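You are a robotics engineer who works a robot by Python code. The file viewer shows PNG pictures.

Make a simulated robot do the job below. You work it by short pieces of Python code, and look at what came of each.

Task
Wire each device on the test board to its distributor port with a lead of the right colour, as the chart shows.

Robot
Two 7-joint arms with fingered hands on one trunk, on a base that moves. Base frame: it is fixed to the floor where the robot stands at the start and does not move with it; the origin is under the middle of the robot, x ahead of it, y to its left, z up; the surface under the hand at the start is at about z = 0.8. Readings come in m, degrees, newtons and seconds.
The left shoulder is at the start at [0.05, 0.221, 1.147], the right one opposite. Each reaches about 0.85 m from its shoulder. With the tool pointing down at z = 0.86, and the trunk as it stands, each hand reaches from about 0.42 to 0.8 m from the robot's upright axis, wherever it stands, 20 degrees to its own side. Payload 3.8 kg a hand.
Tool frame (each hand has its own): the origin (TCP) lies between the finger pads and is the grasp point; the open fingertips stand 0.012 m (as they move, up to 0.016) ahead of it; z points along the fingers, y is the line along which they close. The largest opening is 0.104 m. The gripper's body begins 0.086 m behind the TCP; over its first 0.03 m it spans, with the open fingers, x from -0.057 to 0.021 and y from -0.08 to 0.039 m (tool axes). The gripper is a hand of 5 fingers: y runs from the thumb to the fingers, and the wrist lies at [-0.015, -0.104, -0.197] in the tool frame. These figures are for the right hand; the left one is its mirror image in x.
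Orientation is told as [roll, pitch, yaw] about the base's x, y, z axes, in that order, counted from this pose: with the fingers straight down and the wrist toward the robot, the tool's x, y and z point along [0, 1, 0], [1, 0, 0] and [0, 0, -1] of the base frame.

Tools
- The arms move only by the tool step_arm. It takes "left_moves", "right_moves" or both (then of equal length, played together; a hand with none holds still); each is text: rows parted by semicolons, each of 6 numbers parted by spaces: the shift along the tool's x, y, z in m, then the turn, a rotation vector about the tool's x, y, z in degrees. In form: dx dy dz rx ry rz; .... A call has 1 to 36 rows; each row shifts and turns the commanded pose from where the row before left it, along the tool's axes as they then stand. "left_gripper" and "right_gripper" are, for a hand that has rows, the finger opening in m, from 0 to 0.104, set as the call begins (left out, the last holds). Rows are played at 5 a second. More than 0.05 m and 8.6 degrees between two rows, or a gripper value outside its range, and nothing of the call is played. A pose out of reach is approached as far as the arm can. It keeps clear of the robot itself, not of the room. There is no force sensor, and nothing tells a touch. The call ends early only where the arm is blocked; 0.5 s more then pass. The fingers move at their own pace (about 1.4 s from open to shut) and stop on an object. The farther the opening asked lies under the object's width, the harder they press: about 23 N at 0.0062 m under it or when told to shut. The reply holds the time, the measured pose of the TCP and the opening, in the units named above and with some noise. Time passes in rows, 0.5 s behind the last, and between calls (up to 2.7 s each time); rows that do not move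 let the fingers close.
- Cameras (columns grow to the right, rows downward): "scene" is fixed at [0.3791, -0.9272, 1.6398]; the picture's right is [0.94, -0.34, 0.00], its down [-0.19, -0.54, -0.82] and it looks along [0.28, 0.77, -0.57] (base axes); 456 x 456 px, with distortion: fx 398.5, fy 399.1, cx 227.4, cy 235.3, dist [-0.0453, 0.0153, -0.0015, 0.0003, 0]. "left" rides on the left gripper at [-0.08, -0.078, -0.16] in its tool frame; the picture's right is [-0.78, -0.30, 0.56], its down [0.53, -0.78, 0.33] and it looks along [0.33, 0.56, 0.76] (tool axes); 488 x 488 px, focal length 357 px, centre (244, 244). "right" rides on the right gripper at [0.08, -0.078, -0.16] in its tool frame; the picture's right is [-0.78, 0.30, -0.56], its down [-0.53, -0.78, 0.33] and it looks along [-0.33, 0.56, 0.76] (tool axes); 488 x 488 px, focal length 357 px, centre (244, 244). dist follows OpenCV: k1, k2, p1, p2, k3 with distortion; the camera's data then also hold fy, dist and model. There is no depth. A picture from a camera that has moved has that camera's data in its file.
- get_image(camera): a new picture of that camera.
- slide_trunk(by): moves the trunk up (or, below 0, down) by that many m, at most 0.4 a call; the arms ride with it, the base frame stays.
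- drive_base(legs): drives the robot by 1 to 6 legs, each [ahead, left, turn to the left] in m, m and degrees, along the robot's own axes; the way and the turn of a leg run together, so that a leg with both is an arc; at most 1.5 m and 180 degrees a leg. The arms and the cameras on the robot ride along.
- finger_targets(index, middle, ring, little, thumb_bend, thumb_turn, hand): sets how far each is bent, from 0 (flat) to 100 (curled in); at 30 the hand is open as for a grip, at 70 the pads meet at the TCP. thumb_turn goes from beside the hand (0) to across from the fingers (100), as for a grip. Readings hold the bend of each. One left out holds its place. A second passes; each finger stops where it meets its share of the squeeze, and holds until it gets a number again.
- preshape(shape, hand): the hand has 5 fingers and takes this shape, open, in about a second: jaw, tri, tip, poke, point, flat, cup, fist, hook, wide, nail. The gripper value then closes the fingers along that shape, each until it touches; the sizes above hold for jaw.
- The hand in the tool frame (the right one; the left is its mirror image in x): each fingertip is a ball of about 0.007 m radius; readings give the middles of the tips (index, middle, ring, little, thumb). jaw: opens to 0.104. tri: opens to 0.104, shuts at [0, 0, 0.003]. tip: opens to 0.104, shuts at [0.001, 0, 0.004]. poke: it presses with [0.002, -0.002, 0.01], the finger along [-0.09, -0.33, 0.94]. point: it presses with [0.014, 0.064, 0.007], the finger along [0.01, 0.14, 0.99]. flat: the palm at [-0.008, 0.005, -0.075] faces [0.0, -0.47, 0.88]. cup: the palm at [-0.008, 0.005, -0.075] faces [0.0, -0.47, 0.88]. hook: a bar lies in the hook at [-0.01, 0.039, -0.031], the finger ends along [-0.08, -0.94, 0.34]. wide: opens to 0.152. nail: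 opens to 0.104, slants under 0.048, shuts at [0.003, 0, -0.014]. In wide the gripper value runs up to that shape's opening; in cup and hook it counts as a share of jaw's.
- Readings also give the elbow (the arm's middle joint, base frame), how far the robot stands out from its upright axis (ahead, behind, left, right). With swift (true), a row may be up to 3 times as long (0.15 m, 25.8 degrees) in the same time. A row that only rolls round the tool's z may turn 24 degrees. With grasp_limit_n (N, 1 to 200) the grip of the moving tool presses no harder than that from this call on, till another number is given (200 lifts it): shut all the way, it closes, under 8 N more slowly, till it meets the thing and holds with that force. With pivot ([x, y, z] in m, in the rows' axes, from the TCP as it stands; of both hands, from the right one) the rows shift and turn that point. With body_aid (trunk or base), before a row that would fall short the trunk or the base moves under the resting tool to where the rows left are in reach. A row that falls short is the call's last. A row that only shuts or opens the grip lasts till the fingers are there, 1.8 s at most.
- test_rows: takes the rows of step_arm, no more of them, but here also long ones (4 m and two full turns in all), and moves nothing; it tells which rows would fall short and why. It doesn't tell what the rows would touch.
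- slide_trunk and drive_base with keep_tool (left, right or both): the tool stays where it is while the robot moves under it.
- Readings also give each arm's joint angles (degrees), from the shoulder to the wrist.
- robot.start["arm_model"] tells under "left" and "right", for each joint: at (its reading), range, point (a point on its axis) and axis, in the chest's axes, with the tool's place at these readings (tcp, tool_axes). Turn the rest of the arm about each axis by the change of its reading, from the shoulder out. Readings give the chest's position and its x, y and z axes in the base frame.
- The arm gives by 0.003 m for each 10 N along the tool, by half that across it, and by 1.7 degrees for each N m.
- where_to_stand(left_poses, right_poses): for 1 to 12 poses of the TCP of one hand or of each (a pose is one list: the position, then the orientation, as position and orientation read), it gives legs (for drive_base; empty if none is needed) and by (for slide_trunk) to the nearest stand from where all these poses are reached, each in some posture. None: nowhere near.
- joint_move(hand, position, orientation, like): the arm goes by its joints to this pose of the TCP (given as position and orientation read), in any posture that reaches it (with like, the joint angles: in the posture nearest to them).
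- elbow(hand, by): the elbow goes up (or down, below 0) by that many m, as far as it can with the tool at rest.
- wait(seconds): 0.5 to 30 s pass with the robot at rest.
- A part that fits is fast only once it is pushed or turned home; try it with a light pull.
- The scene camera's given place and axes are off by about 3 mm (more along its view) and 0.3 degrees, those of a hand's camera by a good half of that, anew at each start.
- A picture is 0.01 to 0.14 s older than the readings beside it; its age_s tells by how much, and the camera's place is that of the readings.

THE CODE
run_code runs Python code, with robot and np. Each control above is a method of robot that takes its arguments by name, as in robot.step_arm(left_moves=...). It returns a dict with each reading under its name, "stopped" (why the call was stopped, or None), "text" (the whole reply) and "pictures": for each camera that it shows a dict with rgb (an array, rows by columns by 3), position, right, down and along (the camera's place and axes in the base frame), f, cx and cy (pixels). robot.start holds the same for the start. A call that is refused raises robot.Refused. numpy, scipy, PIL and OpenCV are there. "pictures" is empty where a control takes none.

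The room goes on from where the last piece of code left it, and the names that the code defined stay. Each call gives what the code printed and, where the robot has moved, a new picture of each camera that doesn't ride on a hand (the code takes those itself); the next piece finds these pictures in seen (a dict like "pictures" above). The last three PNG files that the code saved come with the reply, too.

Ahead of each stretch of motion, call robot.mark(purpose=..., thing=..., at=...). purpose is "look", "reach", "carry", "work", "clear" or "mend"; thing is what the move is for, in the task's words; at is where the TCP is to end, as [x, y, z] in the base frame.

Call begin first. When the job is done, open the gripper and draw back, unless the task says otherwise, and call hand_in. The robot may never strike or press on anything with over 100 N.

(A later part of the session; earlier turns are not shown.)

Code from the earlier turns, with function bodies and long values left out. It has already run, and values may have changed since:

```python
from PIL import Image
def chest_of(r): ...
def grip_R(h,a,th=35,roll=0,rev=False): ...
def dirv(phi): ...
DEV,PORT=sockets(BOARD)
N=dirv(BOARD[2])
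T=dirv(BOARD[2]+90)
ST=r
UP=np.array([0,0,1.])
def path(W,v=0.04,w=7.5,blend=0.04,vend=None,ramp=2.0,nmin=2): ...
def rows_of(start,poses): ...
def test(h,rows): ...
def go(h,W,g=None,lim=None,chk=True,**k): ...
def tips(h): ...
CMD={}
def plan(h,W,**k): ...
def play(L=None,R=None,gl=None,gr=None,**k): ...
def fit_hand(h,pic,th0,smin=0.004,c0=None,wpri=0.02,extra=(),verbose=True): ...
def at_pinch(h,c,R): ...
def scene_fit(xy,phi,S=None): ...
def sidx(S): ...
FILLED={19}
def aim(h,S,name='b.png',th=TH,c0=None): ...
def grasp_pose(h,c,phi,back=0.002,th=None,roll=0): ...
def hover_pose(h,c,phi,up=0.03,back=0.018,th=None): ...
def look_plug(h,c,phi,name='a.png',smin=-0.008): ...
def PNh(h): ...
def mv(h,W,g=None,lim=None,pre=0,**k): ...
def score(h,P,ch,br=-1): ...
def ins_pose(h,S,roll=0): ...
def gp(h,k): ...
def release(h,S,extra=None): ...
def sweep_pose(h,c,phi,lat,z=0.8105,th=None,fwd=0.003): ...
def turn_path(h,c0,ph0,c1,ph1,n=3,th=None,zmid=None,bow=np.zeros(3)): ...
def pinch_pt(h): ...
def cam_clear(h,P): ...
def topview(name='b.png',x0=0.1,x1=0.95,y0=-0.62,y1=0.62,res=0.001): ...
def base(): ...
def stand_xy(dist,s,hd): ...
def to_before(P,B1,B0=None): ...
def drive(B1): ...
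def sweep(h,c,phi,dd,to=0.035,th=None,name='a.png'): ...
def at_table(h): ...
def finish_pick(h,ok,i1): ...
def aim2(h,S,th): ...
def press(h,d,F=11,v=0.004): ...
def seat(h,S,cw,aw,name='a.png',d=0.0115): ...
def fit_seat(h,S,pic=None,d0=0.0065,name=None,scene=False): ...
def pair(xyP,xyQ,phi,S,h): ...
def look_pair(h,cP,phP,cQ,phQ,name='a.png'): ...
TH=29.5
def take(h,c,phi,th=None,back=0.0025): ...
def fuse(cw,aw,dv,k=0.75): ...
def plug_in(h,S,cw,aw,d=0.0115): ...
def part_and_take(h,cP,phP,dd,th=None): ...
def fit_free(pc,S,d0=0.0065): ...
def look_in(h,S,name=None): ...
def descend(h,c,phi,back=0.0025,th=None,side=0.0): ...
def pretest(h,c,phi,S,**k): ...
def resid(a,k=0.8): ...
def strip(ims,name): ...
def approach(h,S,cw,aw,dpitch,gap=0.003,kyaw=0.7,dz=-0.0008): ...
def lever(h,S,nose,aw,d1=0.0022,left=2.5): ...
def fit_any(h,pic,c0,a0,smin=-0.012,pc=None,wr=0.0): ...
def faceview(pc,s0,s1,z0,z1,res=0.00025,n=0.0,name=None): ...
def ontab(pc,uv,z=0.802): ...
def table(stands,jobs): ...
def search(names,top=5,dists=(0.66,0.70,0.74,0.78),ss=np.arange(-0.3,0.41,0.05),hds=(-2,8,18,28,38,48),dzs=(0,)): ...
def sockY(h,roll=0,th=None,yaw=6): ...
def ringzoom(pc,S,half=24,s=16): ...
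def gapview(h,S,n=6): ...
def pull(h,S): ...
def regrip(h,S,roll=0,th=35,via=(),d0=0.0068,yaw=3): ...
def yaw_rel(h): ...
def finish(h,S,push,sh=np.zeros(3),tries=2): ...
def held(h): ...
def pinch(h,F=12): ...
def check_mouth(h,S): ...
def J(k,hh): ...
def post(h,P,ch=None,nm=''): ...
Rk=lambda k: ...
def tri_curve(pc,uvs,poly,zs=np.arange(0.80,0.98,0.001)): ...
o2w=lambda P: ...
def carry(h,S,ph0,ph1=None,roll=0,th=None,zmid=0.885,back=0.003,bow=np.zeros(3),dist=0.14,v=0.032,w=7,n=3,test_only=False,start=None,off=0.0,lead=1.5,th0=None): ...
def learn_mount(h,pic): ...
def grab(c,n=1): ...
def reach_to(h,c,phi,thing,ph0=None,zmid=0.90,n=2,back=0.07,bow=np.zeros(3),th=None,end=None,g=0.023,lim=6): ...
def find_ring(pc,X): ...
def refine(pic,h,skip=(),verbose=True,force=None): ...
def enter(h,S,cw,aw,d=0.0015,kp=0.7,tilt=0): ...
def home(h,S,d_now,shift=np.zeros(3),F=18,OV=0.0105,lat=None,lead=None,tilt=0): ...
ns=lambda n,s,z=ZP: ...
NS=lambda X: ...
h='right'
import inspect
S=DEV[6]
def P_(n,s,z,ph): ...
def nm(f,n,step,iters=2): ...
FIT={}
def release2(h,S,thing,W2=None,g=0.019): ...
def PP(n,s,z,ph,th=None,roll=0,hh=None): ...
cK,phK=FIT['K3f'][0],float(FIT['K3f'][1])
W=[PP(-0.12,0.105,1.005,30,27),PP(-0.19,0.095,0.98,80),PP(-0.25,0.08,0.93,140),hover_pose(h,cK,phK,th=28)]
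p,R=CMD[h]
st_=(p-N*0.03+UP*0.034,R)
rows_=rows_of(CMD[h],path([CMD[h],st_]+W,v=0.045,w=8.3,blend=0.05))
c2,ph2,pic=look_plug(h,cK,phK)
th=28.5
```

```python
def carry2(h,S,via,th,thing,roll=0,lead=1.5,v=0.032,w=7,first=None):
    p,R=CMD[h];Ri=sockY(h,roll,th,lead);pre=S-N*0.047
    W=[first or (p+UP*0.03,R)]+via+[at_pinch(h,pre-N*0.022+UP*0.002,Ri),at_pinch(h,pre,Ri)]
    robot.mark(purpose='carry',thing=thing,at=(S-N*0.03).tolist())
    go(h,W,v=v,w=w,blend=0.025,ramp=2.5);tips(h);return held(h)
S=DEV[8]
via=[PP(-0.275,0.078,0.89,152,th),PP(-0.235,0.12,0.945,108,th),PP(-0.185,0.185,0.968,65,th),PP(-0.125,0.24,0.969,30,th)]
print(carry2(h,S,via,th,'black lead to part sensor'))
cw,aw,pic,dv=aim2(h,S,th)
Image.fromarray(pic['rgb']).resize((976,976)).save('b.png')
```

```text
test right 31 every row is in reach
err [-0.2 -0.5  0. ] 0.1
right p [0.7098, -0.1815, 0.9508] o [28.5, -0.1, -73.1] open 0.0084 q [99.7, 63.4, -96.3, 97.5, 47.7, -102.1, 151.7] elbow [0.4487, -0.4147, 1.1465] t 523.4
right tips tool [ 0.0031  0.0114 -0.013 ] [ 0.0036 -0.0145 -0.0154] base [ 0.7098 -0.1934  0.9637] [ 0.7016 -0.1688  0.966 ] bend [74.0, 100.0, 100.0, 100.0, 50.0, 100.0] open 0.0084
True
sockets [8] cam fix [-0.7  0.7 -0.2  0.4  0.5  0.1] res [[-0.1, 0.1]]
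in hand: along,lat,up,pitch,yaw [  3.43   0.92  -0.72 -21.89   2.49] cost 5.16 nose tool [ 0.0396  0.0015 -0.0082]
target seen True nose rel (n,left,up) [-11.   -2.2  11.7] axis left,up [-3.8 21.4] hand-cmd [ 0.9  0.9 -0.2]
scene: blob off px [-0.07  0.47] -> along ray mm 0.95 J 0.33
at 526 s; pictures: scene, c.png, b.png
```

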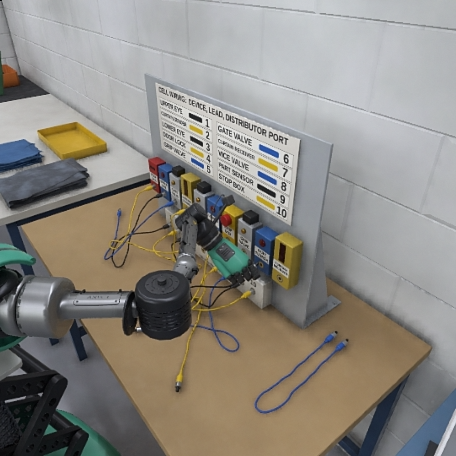

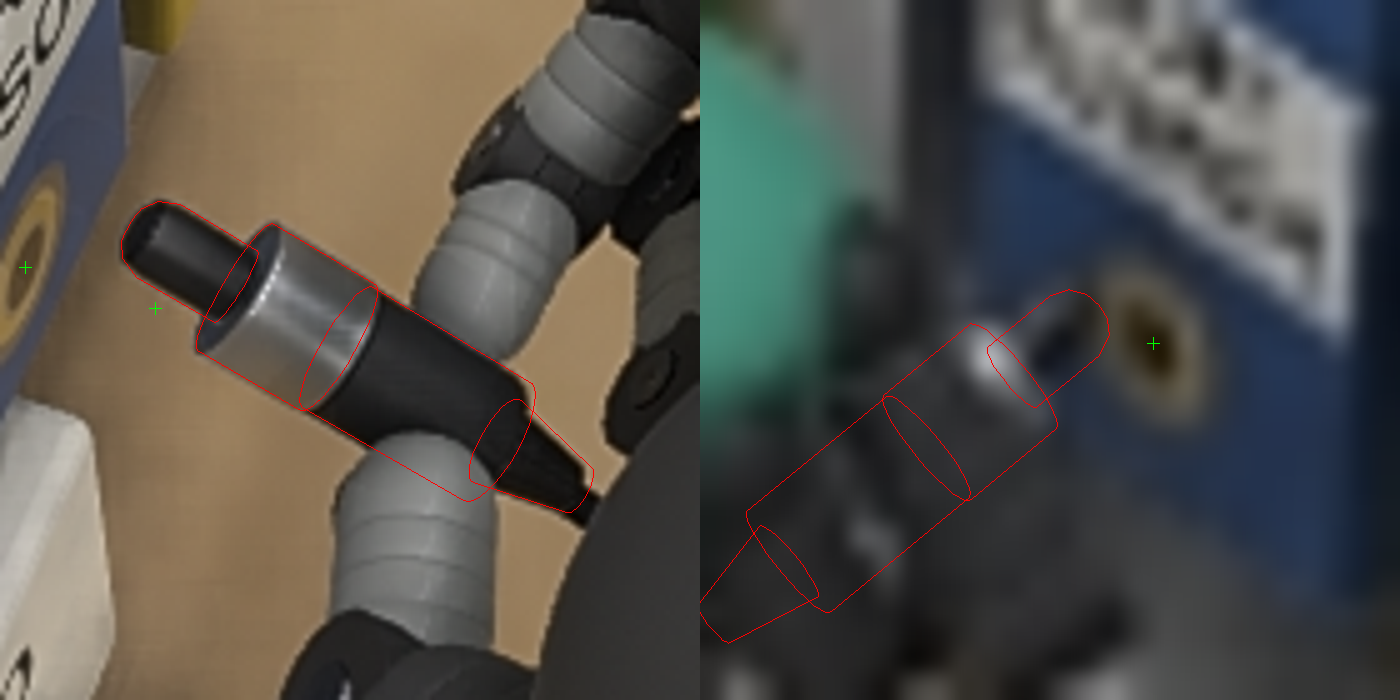

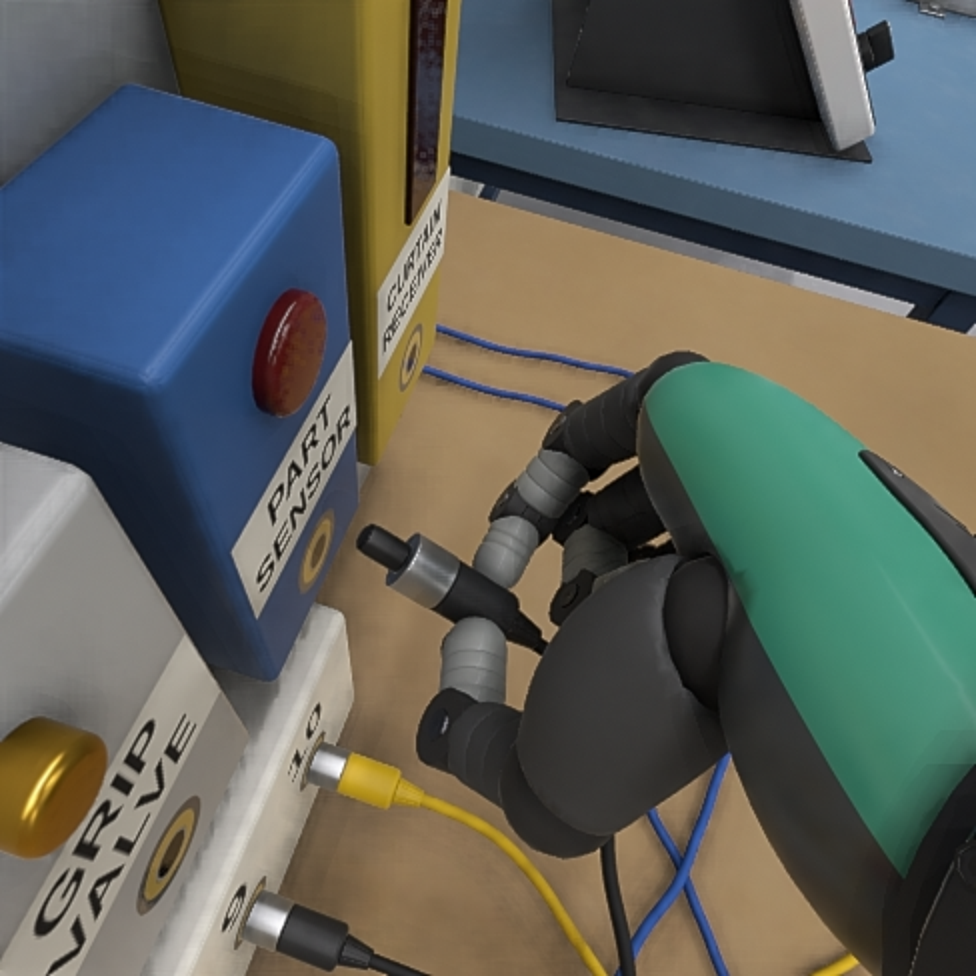

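```python
Sx=grab('scene',8)
Image.fromarray(Sx['avg'].astype(np.uint8) if 'avg' in Sx else Sx['rgb']).crop((150,230,290,370)).resize((1120,1120),Image.BICUBIC).save('a.png')
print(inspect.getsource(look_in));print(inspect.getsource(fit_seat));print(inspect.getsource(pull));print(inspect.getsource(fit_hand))
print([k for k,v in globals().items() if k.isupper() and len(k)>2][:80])
```

```text
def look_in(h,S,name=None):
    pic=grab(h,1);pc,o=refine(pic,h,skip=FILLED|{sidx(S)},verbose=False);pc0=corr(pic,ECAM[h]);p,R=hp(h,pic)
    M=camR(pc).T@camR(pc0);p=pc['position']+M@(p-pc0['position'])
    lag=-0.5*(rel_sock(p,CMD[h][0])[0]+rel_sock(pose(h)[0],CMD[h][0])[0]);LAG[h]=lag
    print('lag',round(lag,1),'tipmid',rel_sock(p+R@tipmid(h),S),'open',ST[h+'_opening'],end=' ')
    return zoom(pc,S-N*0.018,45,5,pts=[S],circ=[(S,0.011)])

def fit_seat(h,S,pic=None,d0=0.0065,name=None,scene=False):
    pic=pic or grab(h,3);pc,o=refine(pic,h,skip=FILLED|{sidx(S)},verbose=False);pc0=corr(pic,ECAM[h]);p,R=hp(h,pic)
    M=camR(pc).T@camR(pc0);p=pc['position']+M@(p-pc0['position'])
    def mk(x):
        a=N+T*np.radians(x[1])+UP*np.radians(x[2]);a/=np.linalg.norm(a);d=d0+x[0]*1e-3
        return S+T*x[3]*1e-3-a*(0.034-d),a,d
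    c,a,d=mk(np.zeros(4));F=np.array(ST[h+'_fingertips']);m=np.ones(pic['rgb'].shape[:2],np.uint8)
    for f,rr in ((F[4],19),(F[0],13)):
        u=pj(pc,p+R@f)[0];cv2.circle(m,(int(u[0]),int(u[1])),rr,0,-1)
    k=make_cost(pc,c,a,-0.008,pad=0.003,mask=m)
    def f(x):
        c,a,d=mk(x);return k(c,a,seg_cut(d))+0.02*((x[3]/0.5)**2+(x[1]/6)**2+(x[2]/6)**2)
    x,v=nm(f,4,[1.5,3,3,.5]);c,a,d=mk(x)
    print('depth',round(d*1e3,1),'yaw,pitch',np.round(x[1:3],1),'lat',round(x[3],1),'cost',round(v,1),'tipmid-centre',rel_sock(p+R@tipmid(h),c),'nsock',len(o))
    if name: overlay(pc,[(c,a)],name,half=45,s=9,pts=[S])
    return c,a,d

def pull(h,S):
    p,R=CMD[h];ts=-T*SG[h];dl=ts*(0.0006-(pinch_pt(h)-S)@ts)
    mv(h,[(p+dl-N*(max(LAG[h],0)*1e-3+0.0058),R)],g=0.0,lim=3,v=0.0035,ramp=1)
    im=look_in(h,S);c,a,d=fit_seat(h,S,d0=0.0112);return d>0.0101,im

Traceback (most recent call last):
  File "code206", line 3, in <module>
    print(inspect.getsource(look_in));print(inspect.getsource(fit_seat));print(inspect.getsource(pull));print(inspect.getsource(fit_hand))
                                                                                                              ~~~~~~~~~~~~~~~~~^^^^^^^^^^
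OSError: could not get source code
at 526 s; pictures: a.png
```

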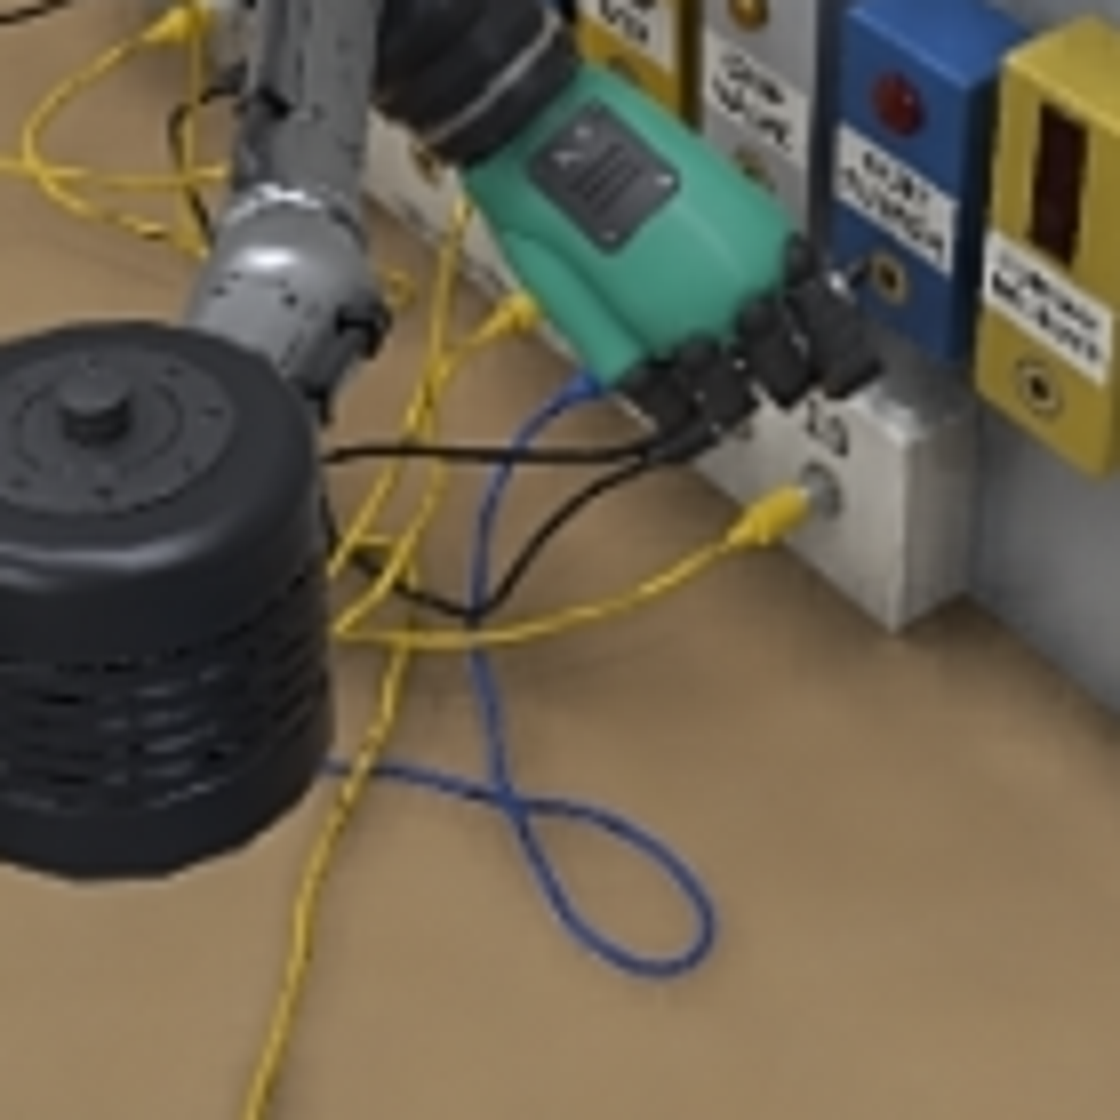

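```python
cw2,aw2=fuse(cw,aw,dv)
a2,dd=enter(h,S,cw2-UP*0.0006,aw2,d=0.002,kp=0.25)
cw,aw,pic=aim(h,S,th=th,c0=[3.4,0.9,-0.7,-21,2.5],name='c.png')
```

```text
pitch share 0.2 lead 0.5 axis after [-3.3 15.6] camera at seat [0.0054 0.1666 1.1465] at mouth [-0.0056  0.1666  1.1465]
no sockets seen lag 0.2 tipmid [-35.2   2.8  -8.6] open 0.0085 no sockets seen depth 1.2 yaw,pitch [-7.8  6.7] lat 1.0 cost 9.2 tipmid-centre [-3.  -2.6 -4.9] nsock 0
no sockets seen cmd pinch [-34.9   1.9  -7.1]
ring [-0.59  3.18] 7
no sockets seen in hand: along,lat,up,pitch,yaw [  2.73   0.8   -0.7  -19.75   1.71] cost 9.41 nose tool [ 0.0384  0.001  -0.007 ]
target seen False nose rel (n,left,up) [ 0.3  0.7 -1.1] axis left,up [-2.1 14.4] hand-cmd [-0.2  0.9 -1.1]
at 527 s; pictures: scene, a.png, c.png
```

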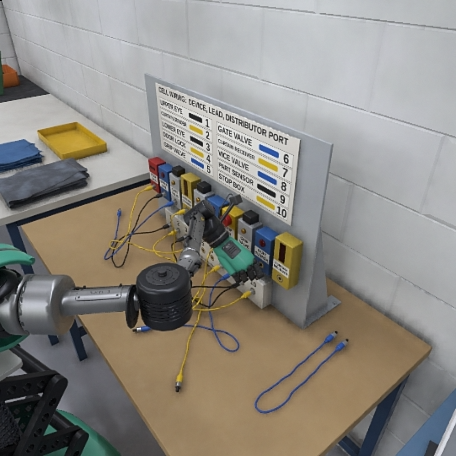

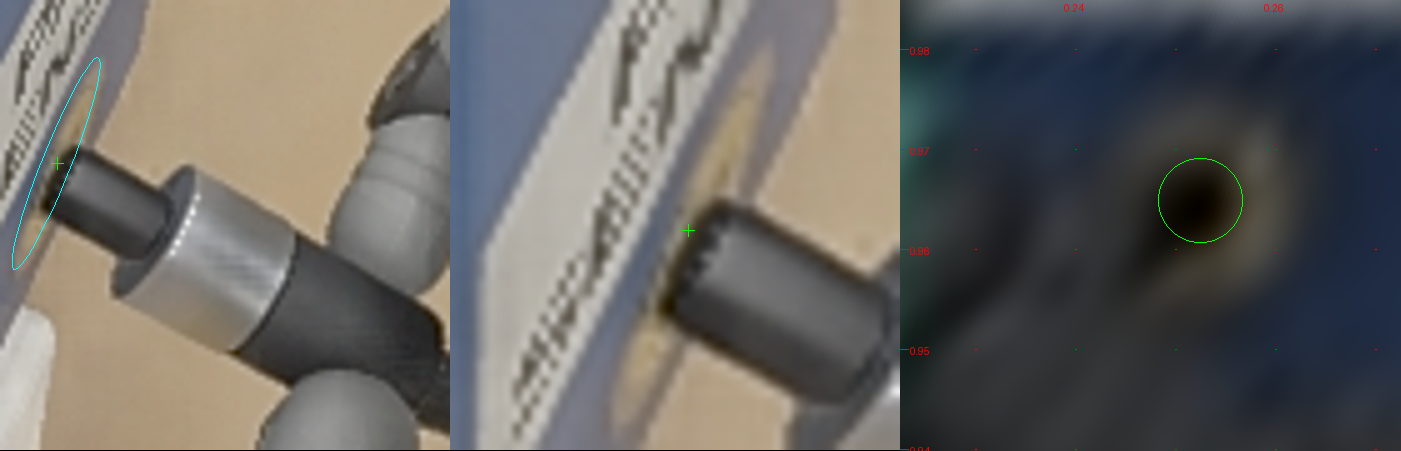

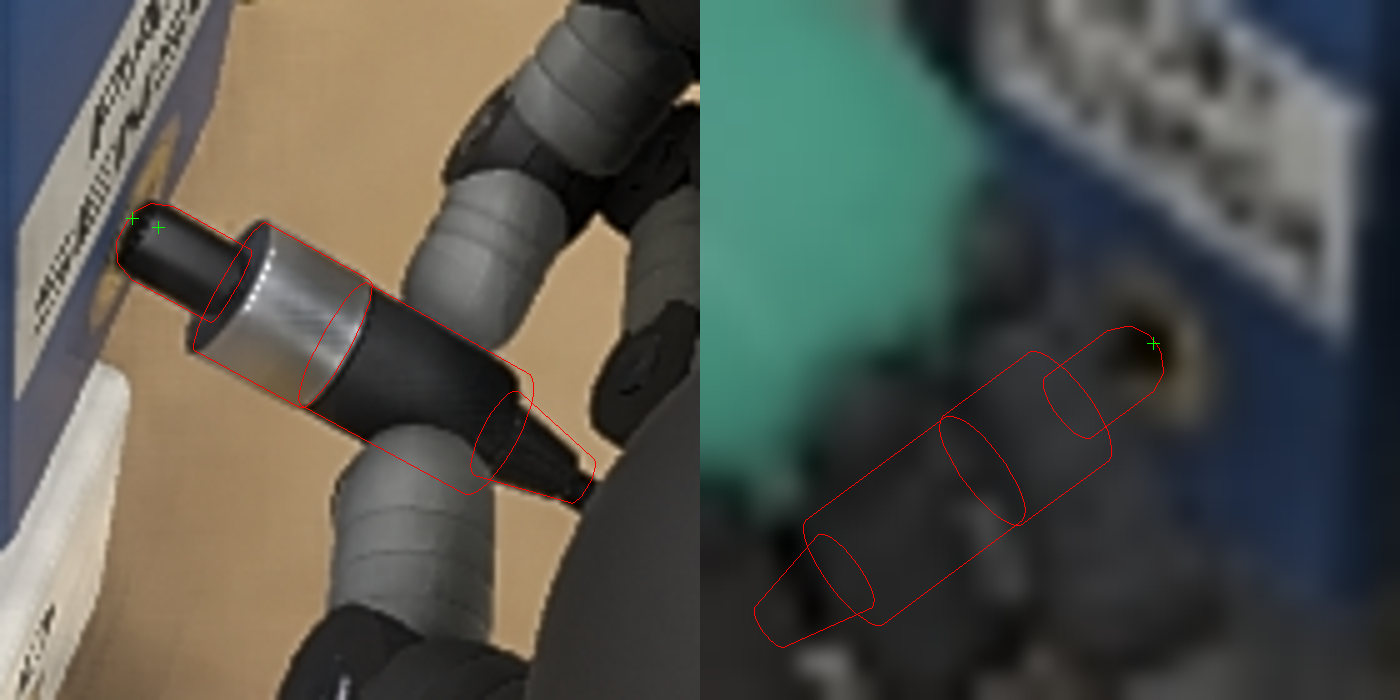

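```python
R_=CMD[h][1]
def RS(n_,l_,u_): return at_pinch(h,S+(N*n_+T*l_+UP*u_)*1e-3,R_)
mv(h,[RS(-34.2,1.4,-5.7),RS(-32.6,1.1,-4.2),RS(-32.6,0.9,-1.5),RS(-32.6,0.8,1.6)],v=0.0022,blend=0.001,ramp=1)
c_,a_,dd=check_mouth(h,S)
cw,aw,pic=aim(h,S,th=th,c0=[3.0,0.9,-0.7,-8,2],name='c.png')
```

```text
no sockets seen lag -0.0 tipmid [-32.2  -0.1   0.9] open 0.0071 no sockets seen depth 3.5 yaw,pitch [0.2 3.4] lat -0.4 cost 10.0 tipmid-centre [-1.7  0.5  2.8] nsock 0
no sockets seen cmd pinch [-32.6   0.8   1.6]
no sockets seen in hand: along,lat,up,pitch,yaw [ 0.99  0.03 -1.48 -1.25  2.54] cost 11.41 nose tool [0.0337 0.0011 0.0031]
target seen False nose rel (n,left,up) [ 2.6 -1.8 -2.9] axis left,up [-2.9 -4. ] hand-cmd [ 0.  -0.4 -0.6]
at 529 s; pictures: scene, a.png, c.png
```

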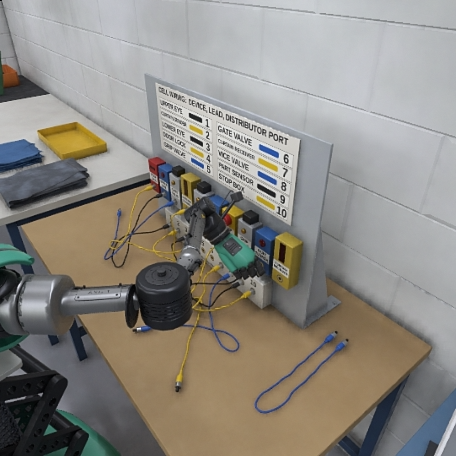

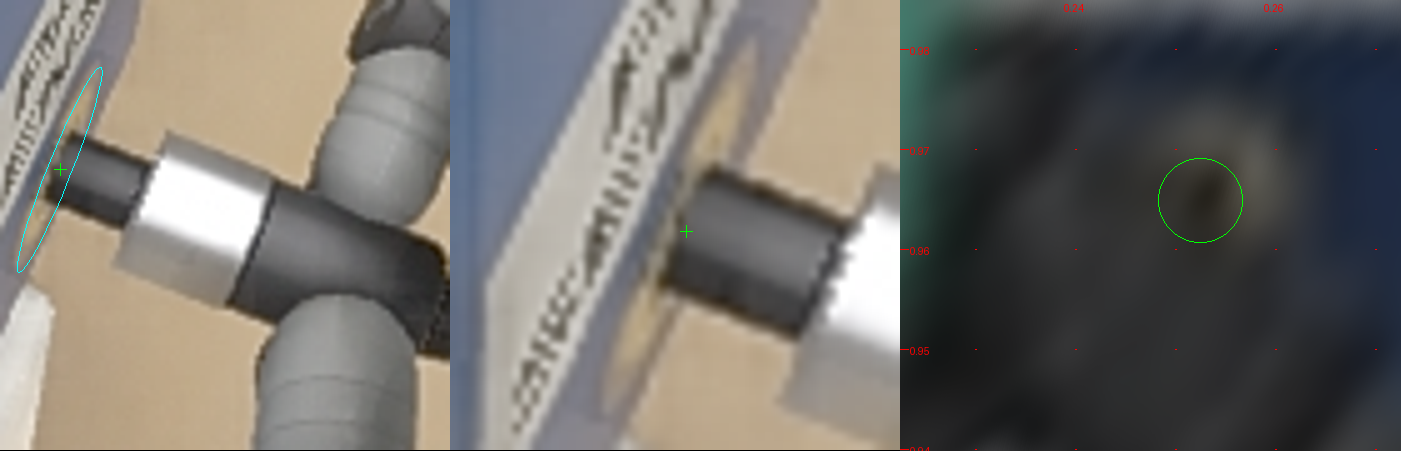

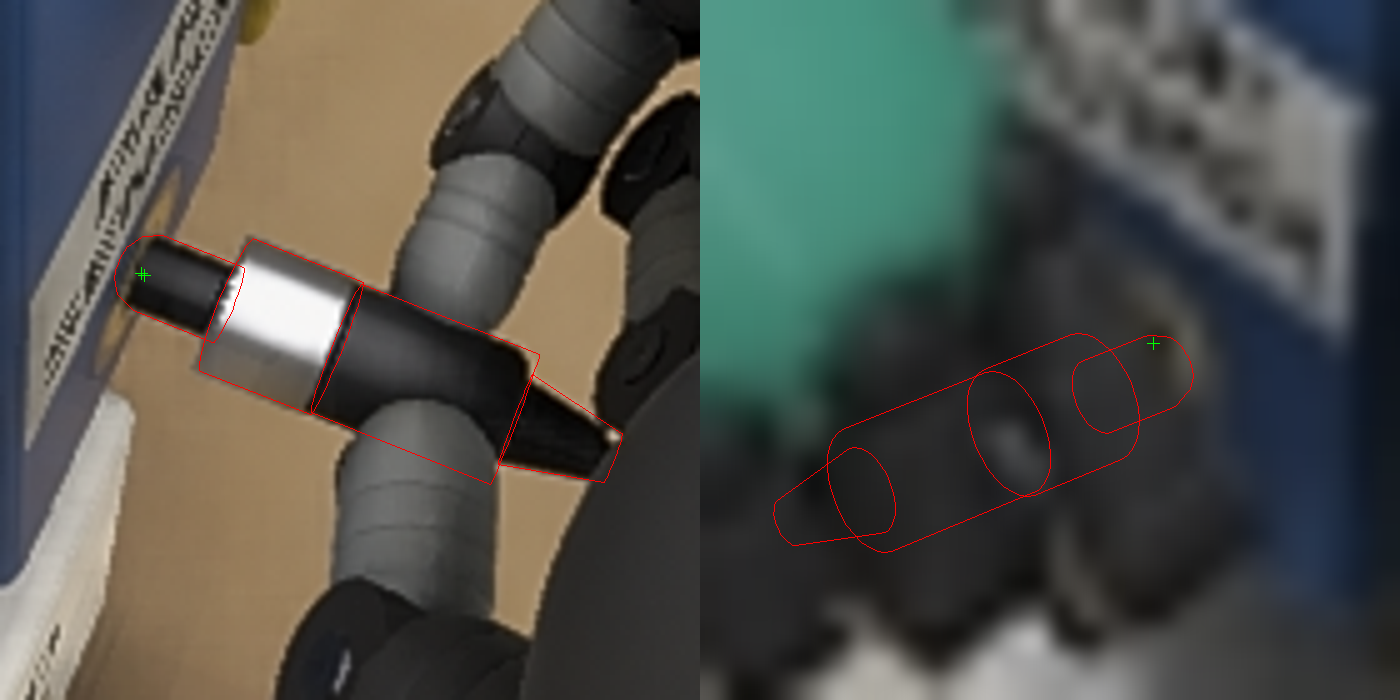

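```python
ok=home(h,S,0.0035,UP*0.0,OV=0.0108,tilt=1.5)
```

```text
thumb lead 0.5 -> 2.5 lateral step 1.5 up 0.0
camera at seat [0.0073 0.1696 1.1544]
no sockets seen lag 5.6 tipmid [-19.9   1.1   3.3] open 0.0064 no sockets seen depth 12.1 yaw,pitch [-1.   2.6] lat -0.7 cost 12.0 tipmid-centre [2.  1.4 4.3] nsock 0
   cmd pinch [-14.1   2.3   1.6] index ahead 2.9
no sockets seen lag -3.0 tipmid [-21.8   1.5   3.5] open 0.0078 no sockets seen depth 11.9 yaw,pitch [-1.   0.2] lat 0.1 cost 10.7 tipmid-centre [0.3 1.  3.6] nsock 0
HOME camera [0.0037 0.1684 1.1581]
at 533 s; pictures: scene, a.png
```

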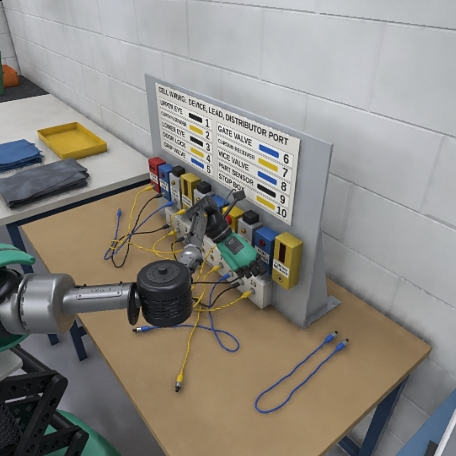

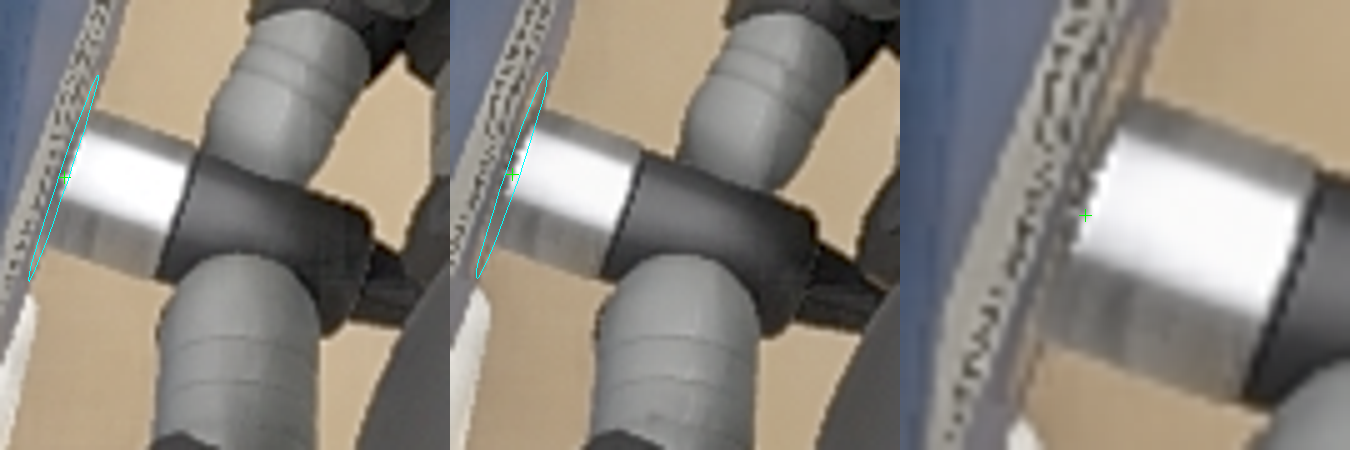

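```python
Sx=grab('scene',8)
cY,phY,v_=scene_fit(FIT['Y3b'][0][:2],FIT['Y3b'][1],Sx);print(cY,phY,v_,NS(cY))
p,R=CMD[h];st_=(p-N*0.03+UP*0.034,R)
WL=[PP(-0.12,0.25,1.005,32,27),PP(-0.19,0.26,0.98,90),PP(-0.25,0.28,0.94,150),PP(-0.29,0.30,0.89,210),hover_pose(h,cY,phY,th=28.5)]
WS=[PP(-0.12,0.26,1.005,10,27),PP(-0.22,0.28,0.97,-30),PP(-0.29,0.30,0.90,-70),hover_pose(h,cY,phY,th=28.5)]
for W_ in (WL,WS):
    rows_=rows_of(CMD[h],path([CMD[h],st_]+W_,v=0.045,w=8.3,blend=0.05));print(len(rows_),test(h,rows_[:36]))
post(h,grasp_pose(h,cY,phY))
```

```text
[ 0.4713 -0.3294  0.8073] -115.54455308916262 3.447518911655411 [-0.316  0.319]
test right 32 every row is in reach
32 True
test right 21 right hand would fall short: row 5, 6, 7, 8, 9, 10, 11, 12, 13, 14, 15, 16, 17, 18, 19, 20 (row 5: joint 6, 7 at its end (1 is at the shoulder); short by 0.008 m and 2.0 degrees; another posture of the arm reaches the last pose; with body_aid the robot looks for a place from which the rows are in reach)
right fingertips at the last pose, as now bent (base frame): [[0.47, -0.308, 0.837], [0.495, -0.286, 0.868], [0.505, -0.271, 0.866], [0.512, -0.259, 0.866], [0.491, -0.317, 0.839]]
21 False
 right 480
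   br -1 psi -147 [ 117    7  146   91 -151  -76 -161] elbow [ 0.43 -0.18  1.21] mg 1
   br -1 psi -126 [ 107   -4  132   91 -134  -84 -172] elbow [ 0.4  -0.13  1.17] mg 0
   br -1 psi 99 [  52   78  -68   91  110 -103  -97] elbow [ 0.4  -0.49  1.09] mg 12
   br -1 psi 120 [ 115   73 -143   91  125  -90 -103] elbow [ 0.42 -0.46  1.15] mg 4
   br -1 psi 138 [ -51  119   12   91  139  -81 -111] elbow [ 0.44 -0.42  1.2 ] mg 15
   br -1 psi 159 [ -49  135   -4   91  158  -74 -124] elbow [ 0.45 -0.36  1.23] mg 6
   br 1 psi -147 [117   7 146  91  29  76  19] elbow [ 0.43 -0.18  1.21] mg 1
   br 1 psi -114 [100 -10 123  91  56  91   3] elbow [ 0.39 -0.11  1.13] mg 13
   br 1 psi -81 [ 76 -18  95  91  79 111  -6] elbow [ 0.34 -0.1   1.03] mg 4
   br 1 psi 105 [ 74  79 -93  91 -66  99  82] elbow [ 0.4  -0.49  1.11] mg 16
   br 1 psi 135 [-52 117  15  91 -43  82  70] elbow [ 0.44 -0.43  1.19] mg 14
   br 1 psi 168 [-50 142  -9  91 -14  72  50] elbow [ 0.45 -0.33  1.24] mg 5
at 533 s; pictures: scene
```

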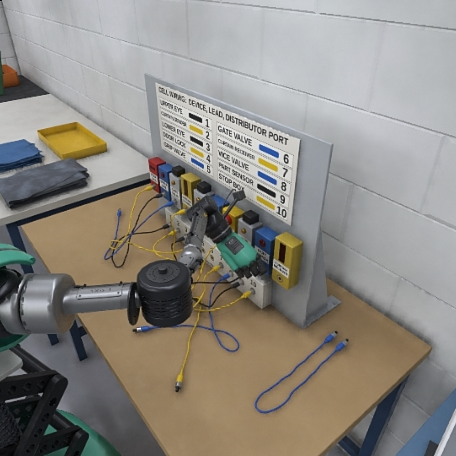

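```python
phY=float(phY)%360
release2(h,S,'')
robot.mark(purpose='reach',thing='free plug of the yellow lead',at=grasp_pose(h,cY,phY)[0].tolist())
go(h,WL,g=0.023,lim=6,v=0.045,w=8.3,blend=0.05)
c2,ph2,pic=look_plug(h,cY,phY)
Image.fromarray(pic['rgb']).resize((976,976)).save('b.png')
Sx=topview('c.png',0.28,0.98,-0.62,0.15,0.0007)
```

```text
test right 31 every row is in reach
err [ 0.8 -1.2  0.4] 0.27
right p [0.4781, -0.3161, 0.8232] o [28.3, -0.1, 154.6] open 0.0231 q [103.5, 76.6, -122.4, 91.3, 121.3, -97.4, -98.8] elbow [0.414, -0.4768, 1.1381] t 541.7
plug [ 0.4714 -0.3301  0.8073] 244.1 cost 5.3 moved [ 0.1 -0.7  0. ] -0.4 cmd-hand [-2.1  1.3  0. ]
at 542 s; pictures: scene, a.png, b.png, c.png
```

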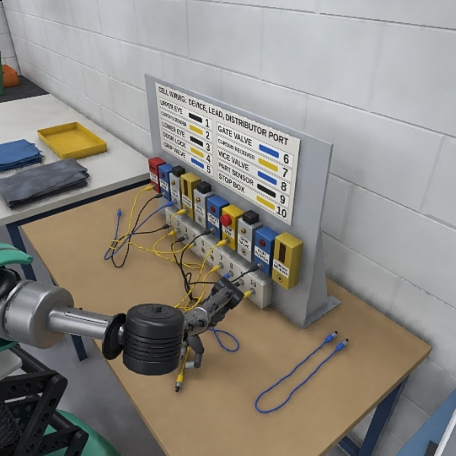

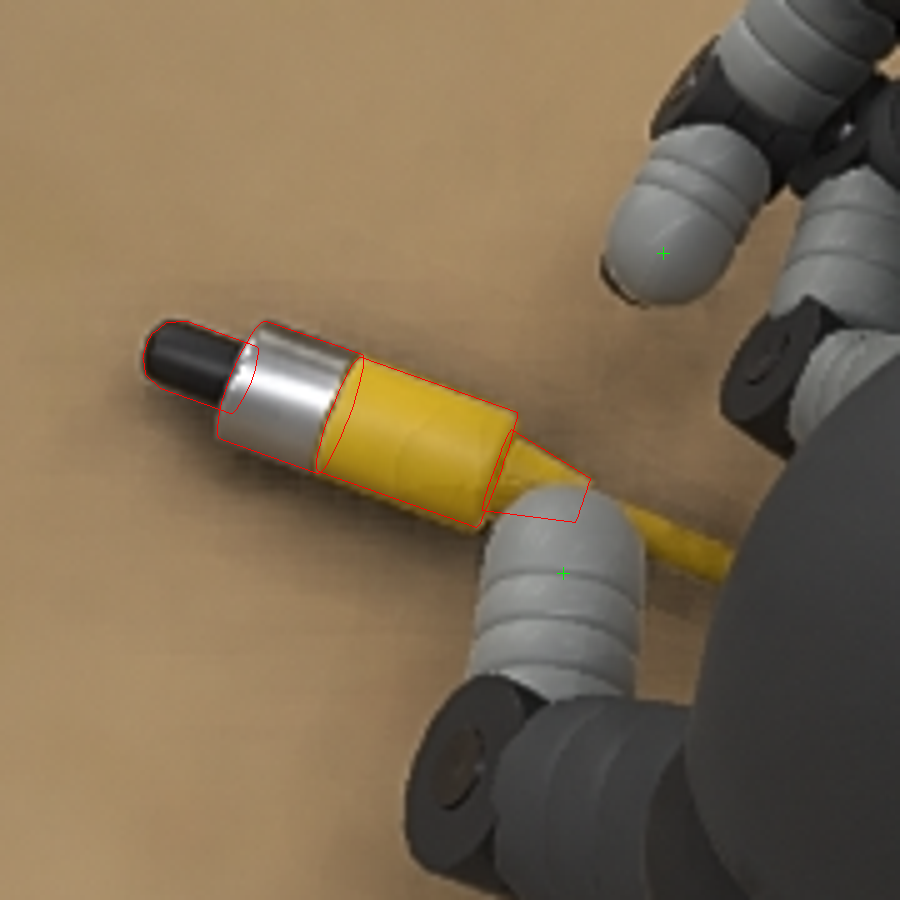

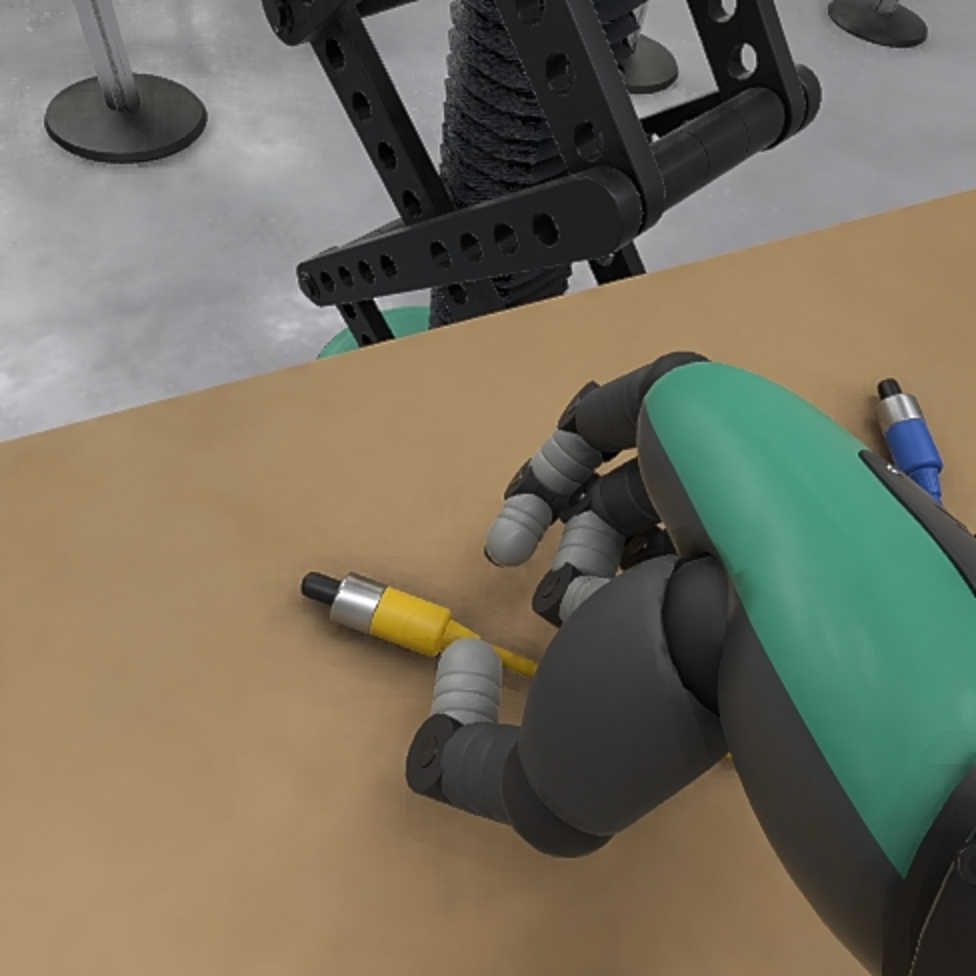

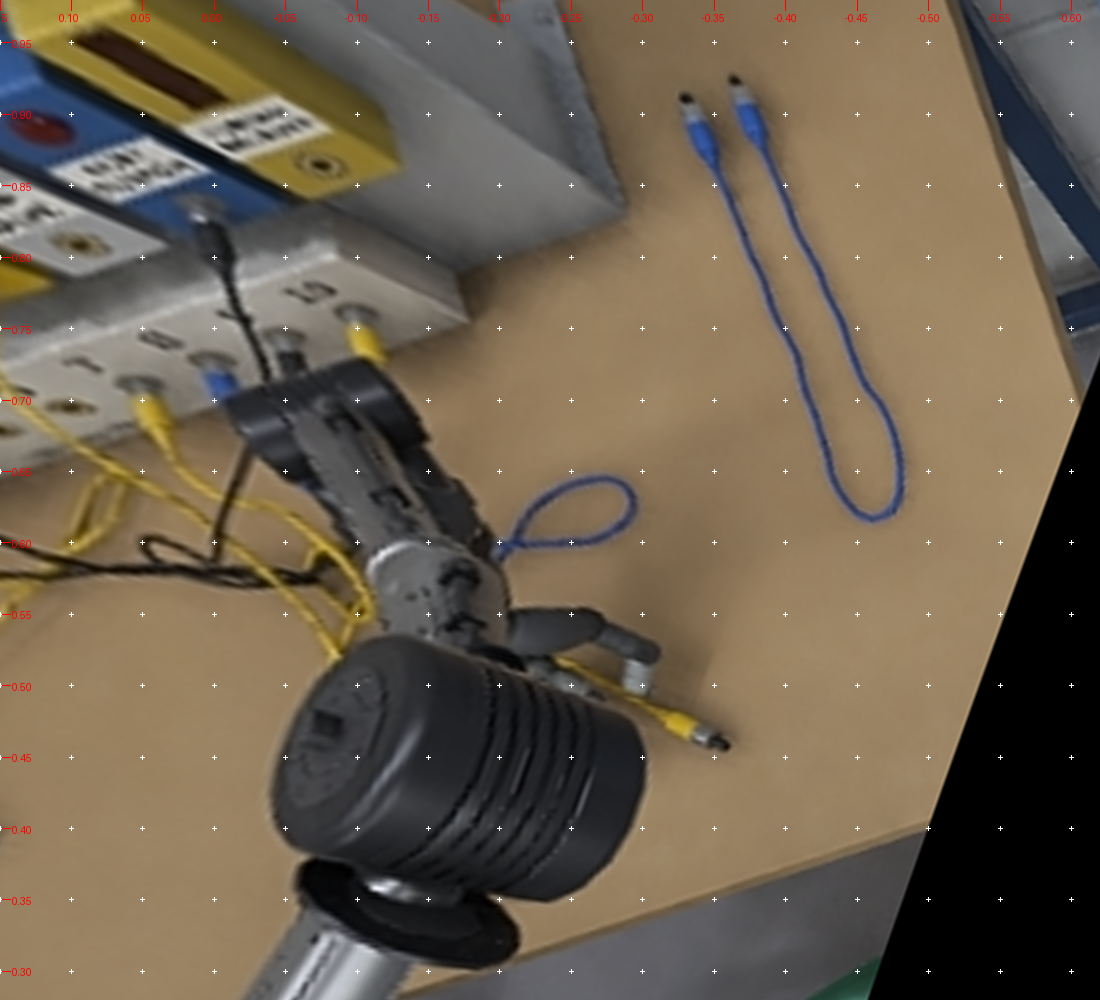

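```python
th=29.0
ok=finish_pick(h,*descend(h,c2,ph2,back=0.003,th=th))
```

```text
right tips tool [ 0.0029  0.0189 -0.0134] [ 0.0033 -0.0187 -0.0158] base [ 0.4522 -0.3189  0.8069] [ 0.4864 -0.3346  0.8092] bend [72.0, 93.0, 95.0, 96.0, 50.0, 100.0] open 0.0229
pinch height 0.8081
right tips tool [ 0.0041  0.0122 -0.0141] [ 0.0033 -0.0149 -0.0149] base [ 0.4578 -0.3223  0.808 ] [ 0.4827 -0.3331  0.8083] bend [74.0, 93.0, 95.0, 96.0, 50.0, 100.0] open 0.0131
picked True
at 543 s; pictures: scene, a.png
```

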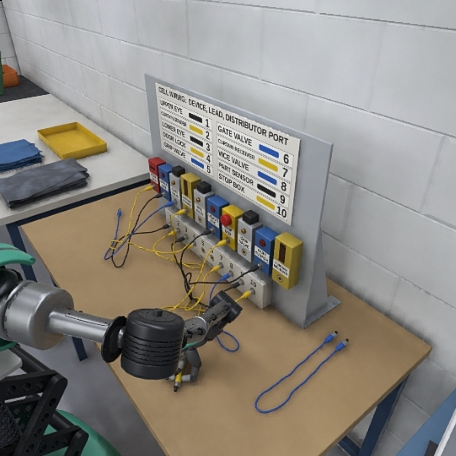

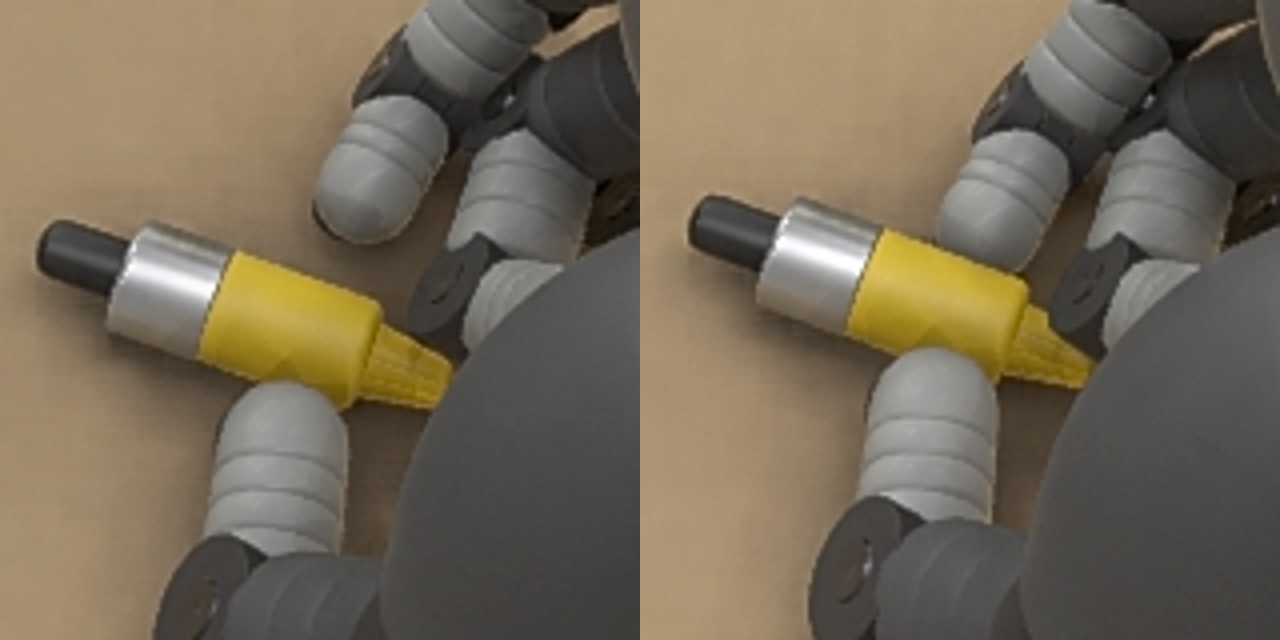

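```python
S=DEV[9]
p,R=CMD[h]
via=[PP(-0.28,0.265,0.875,205,th),PP(-0.25,0.235,0.92,155,th),PP(-0.205,0.25,0.95,103,th),PP(-0.155,0.295,0.966,56,th),PP(-0.11,0.32,0.968,27,th)]
print(carry2(h,S,via,th,'yellow lead to curtain receiver',w=7.6,first=(p+UP*0.025+dirv(64)*0.01,R)))
cw,aw,pic,dv=aim2(h,S,th)
Image.fromarray(pic['rgb']).resize((976,976)).save('b.png')
```

```text
test right 36 every row is in reach
err [ 1.8  0.  -1.2] 0.32
right p [0.7346, -0.2493, 0.9496] o [29.3, 0.1, -73.1] open 0.0091 q [99.1, 73.3, -96.1, 98.6, 45.1, -95.7, 145.8] elbow [0.4267, -0.4587, 1.1416] t 551.0
right tips tool [ 0.0038  0.0116 -0.0142] [ 0.0028 -0.0149 -0.0151] base [ 0.7345 -0.2615  0.9638] [ 0.7255 -0.2365  0.9642] bend [74.0, 100.0, 100.0, 100.0, 50.0, 100.0] open 0.0091
True
sockets [9] cam fix [-0.2 -0.4 -0.  -0.3  0.2 -0.1] res [[-0.0, -0.0]]
in hand: along,lat,up,pitch,yaw [  3.68   1.31  -1.38 -14.85   0.08] cost 6.16 nose tool [ 0.0387  0.0004 -0.0033]
target seen True nose rel (n,left,up) [-8.3 -2.   6.9] axis left,up [-1.6 14.9] hand-cmd [ 2.2  0.2 -0.7]
scene: blob off px [ 0.45 -0.06] -> along ray mm 0.67 J 0.34
at 551 s; pictures: scene, c.png, b.png
```

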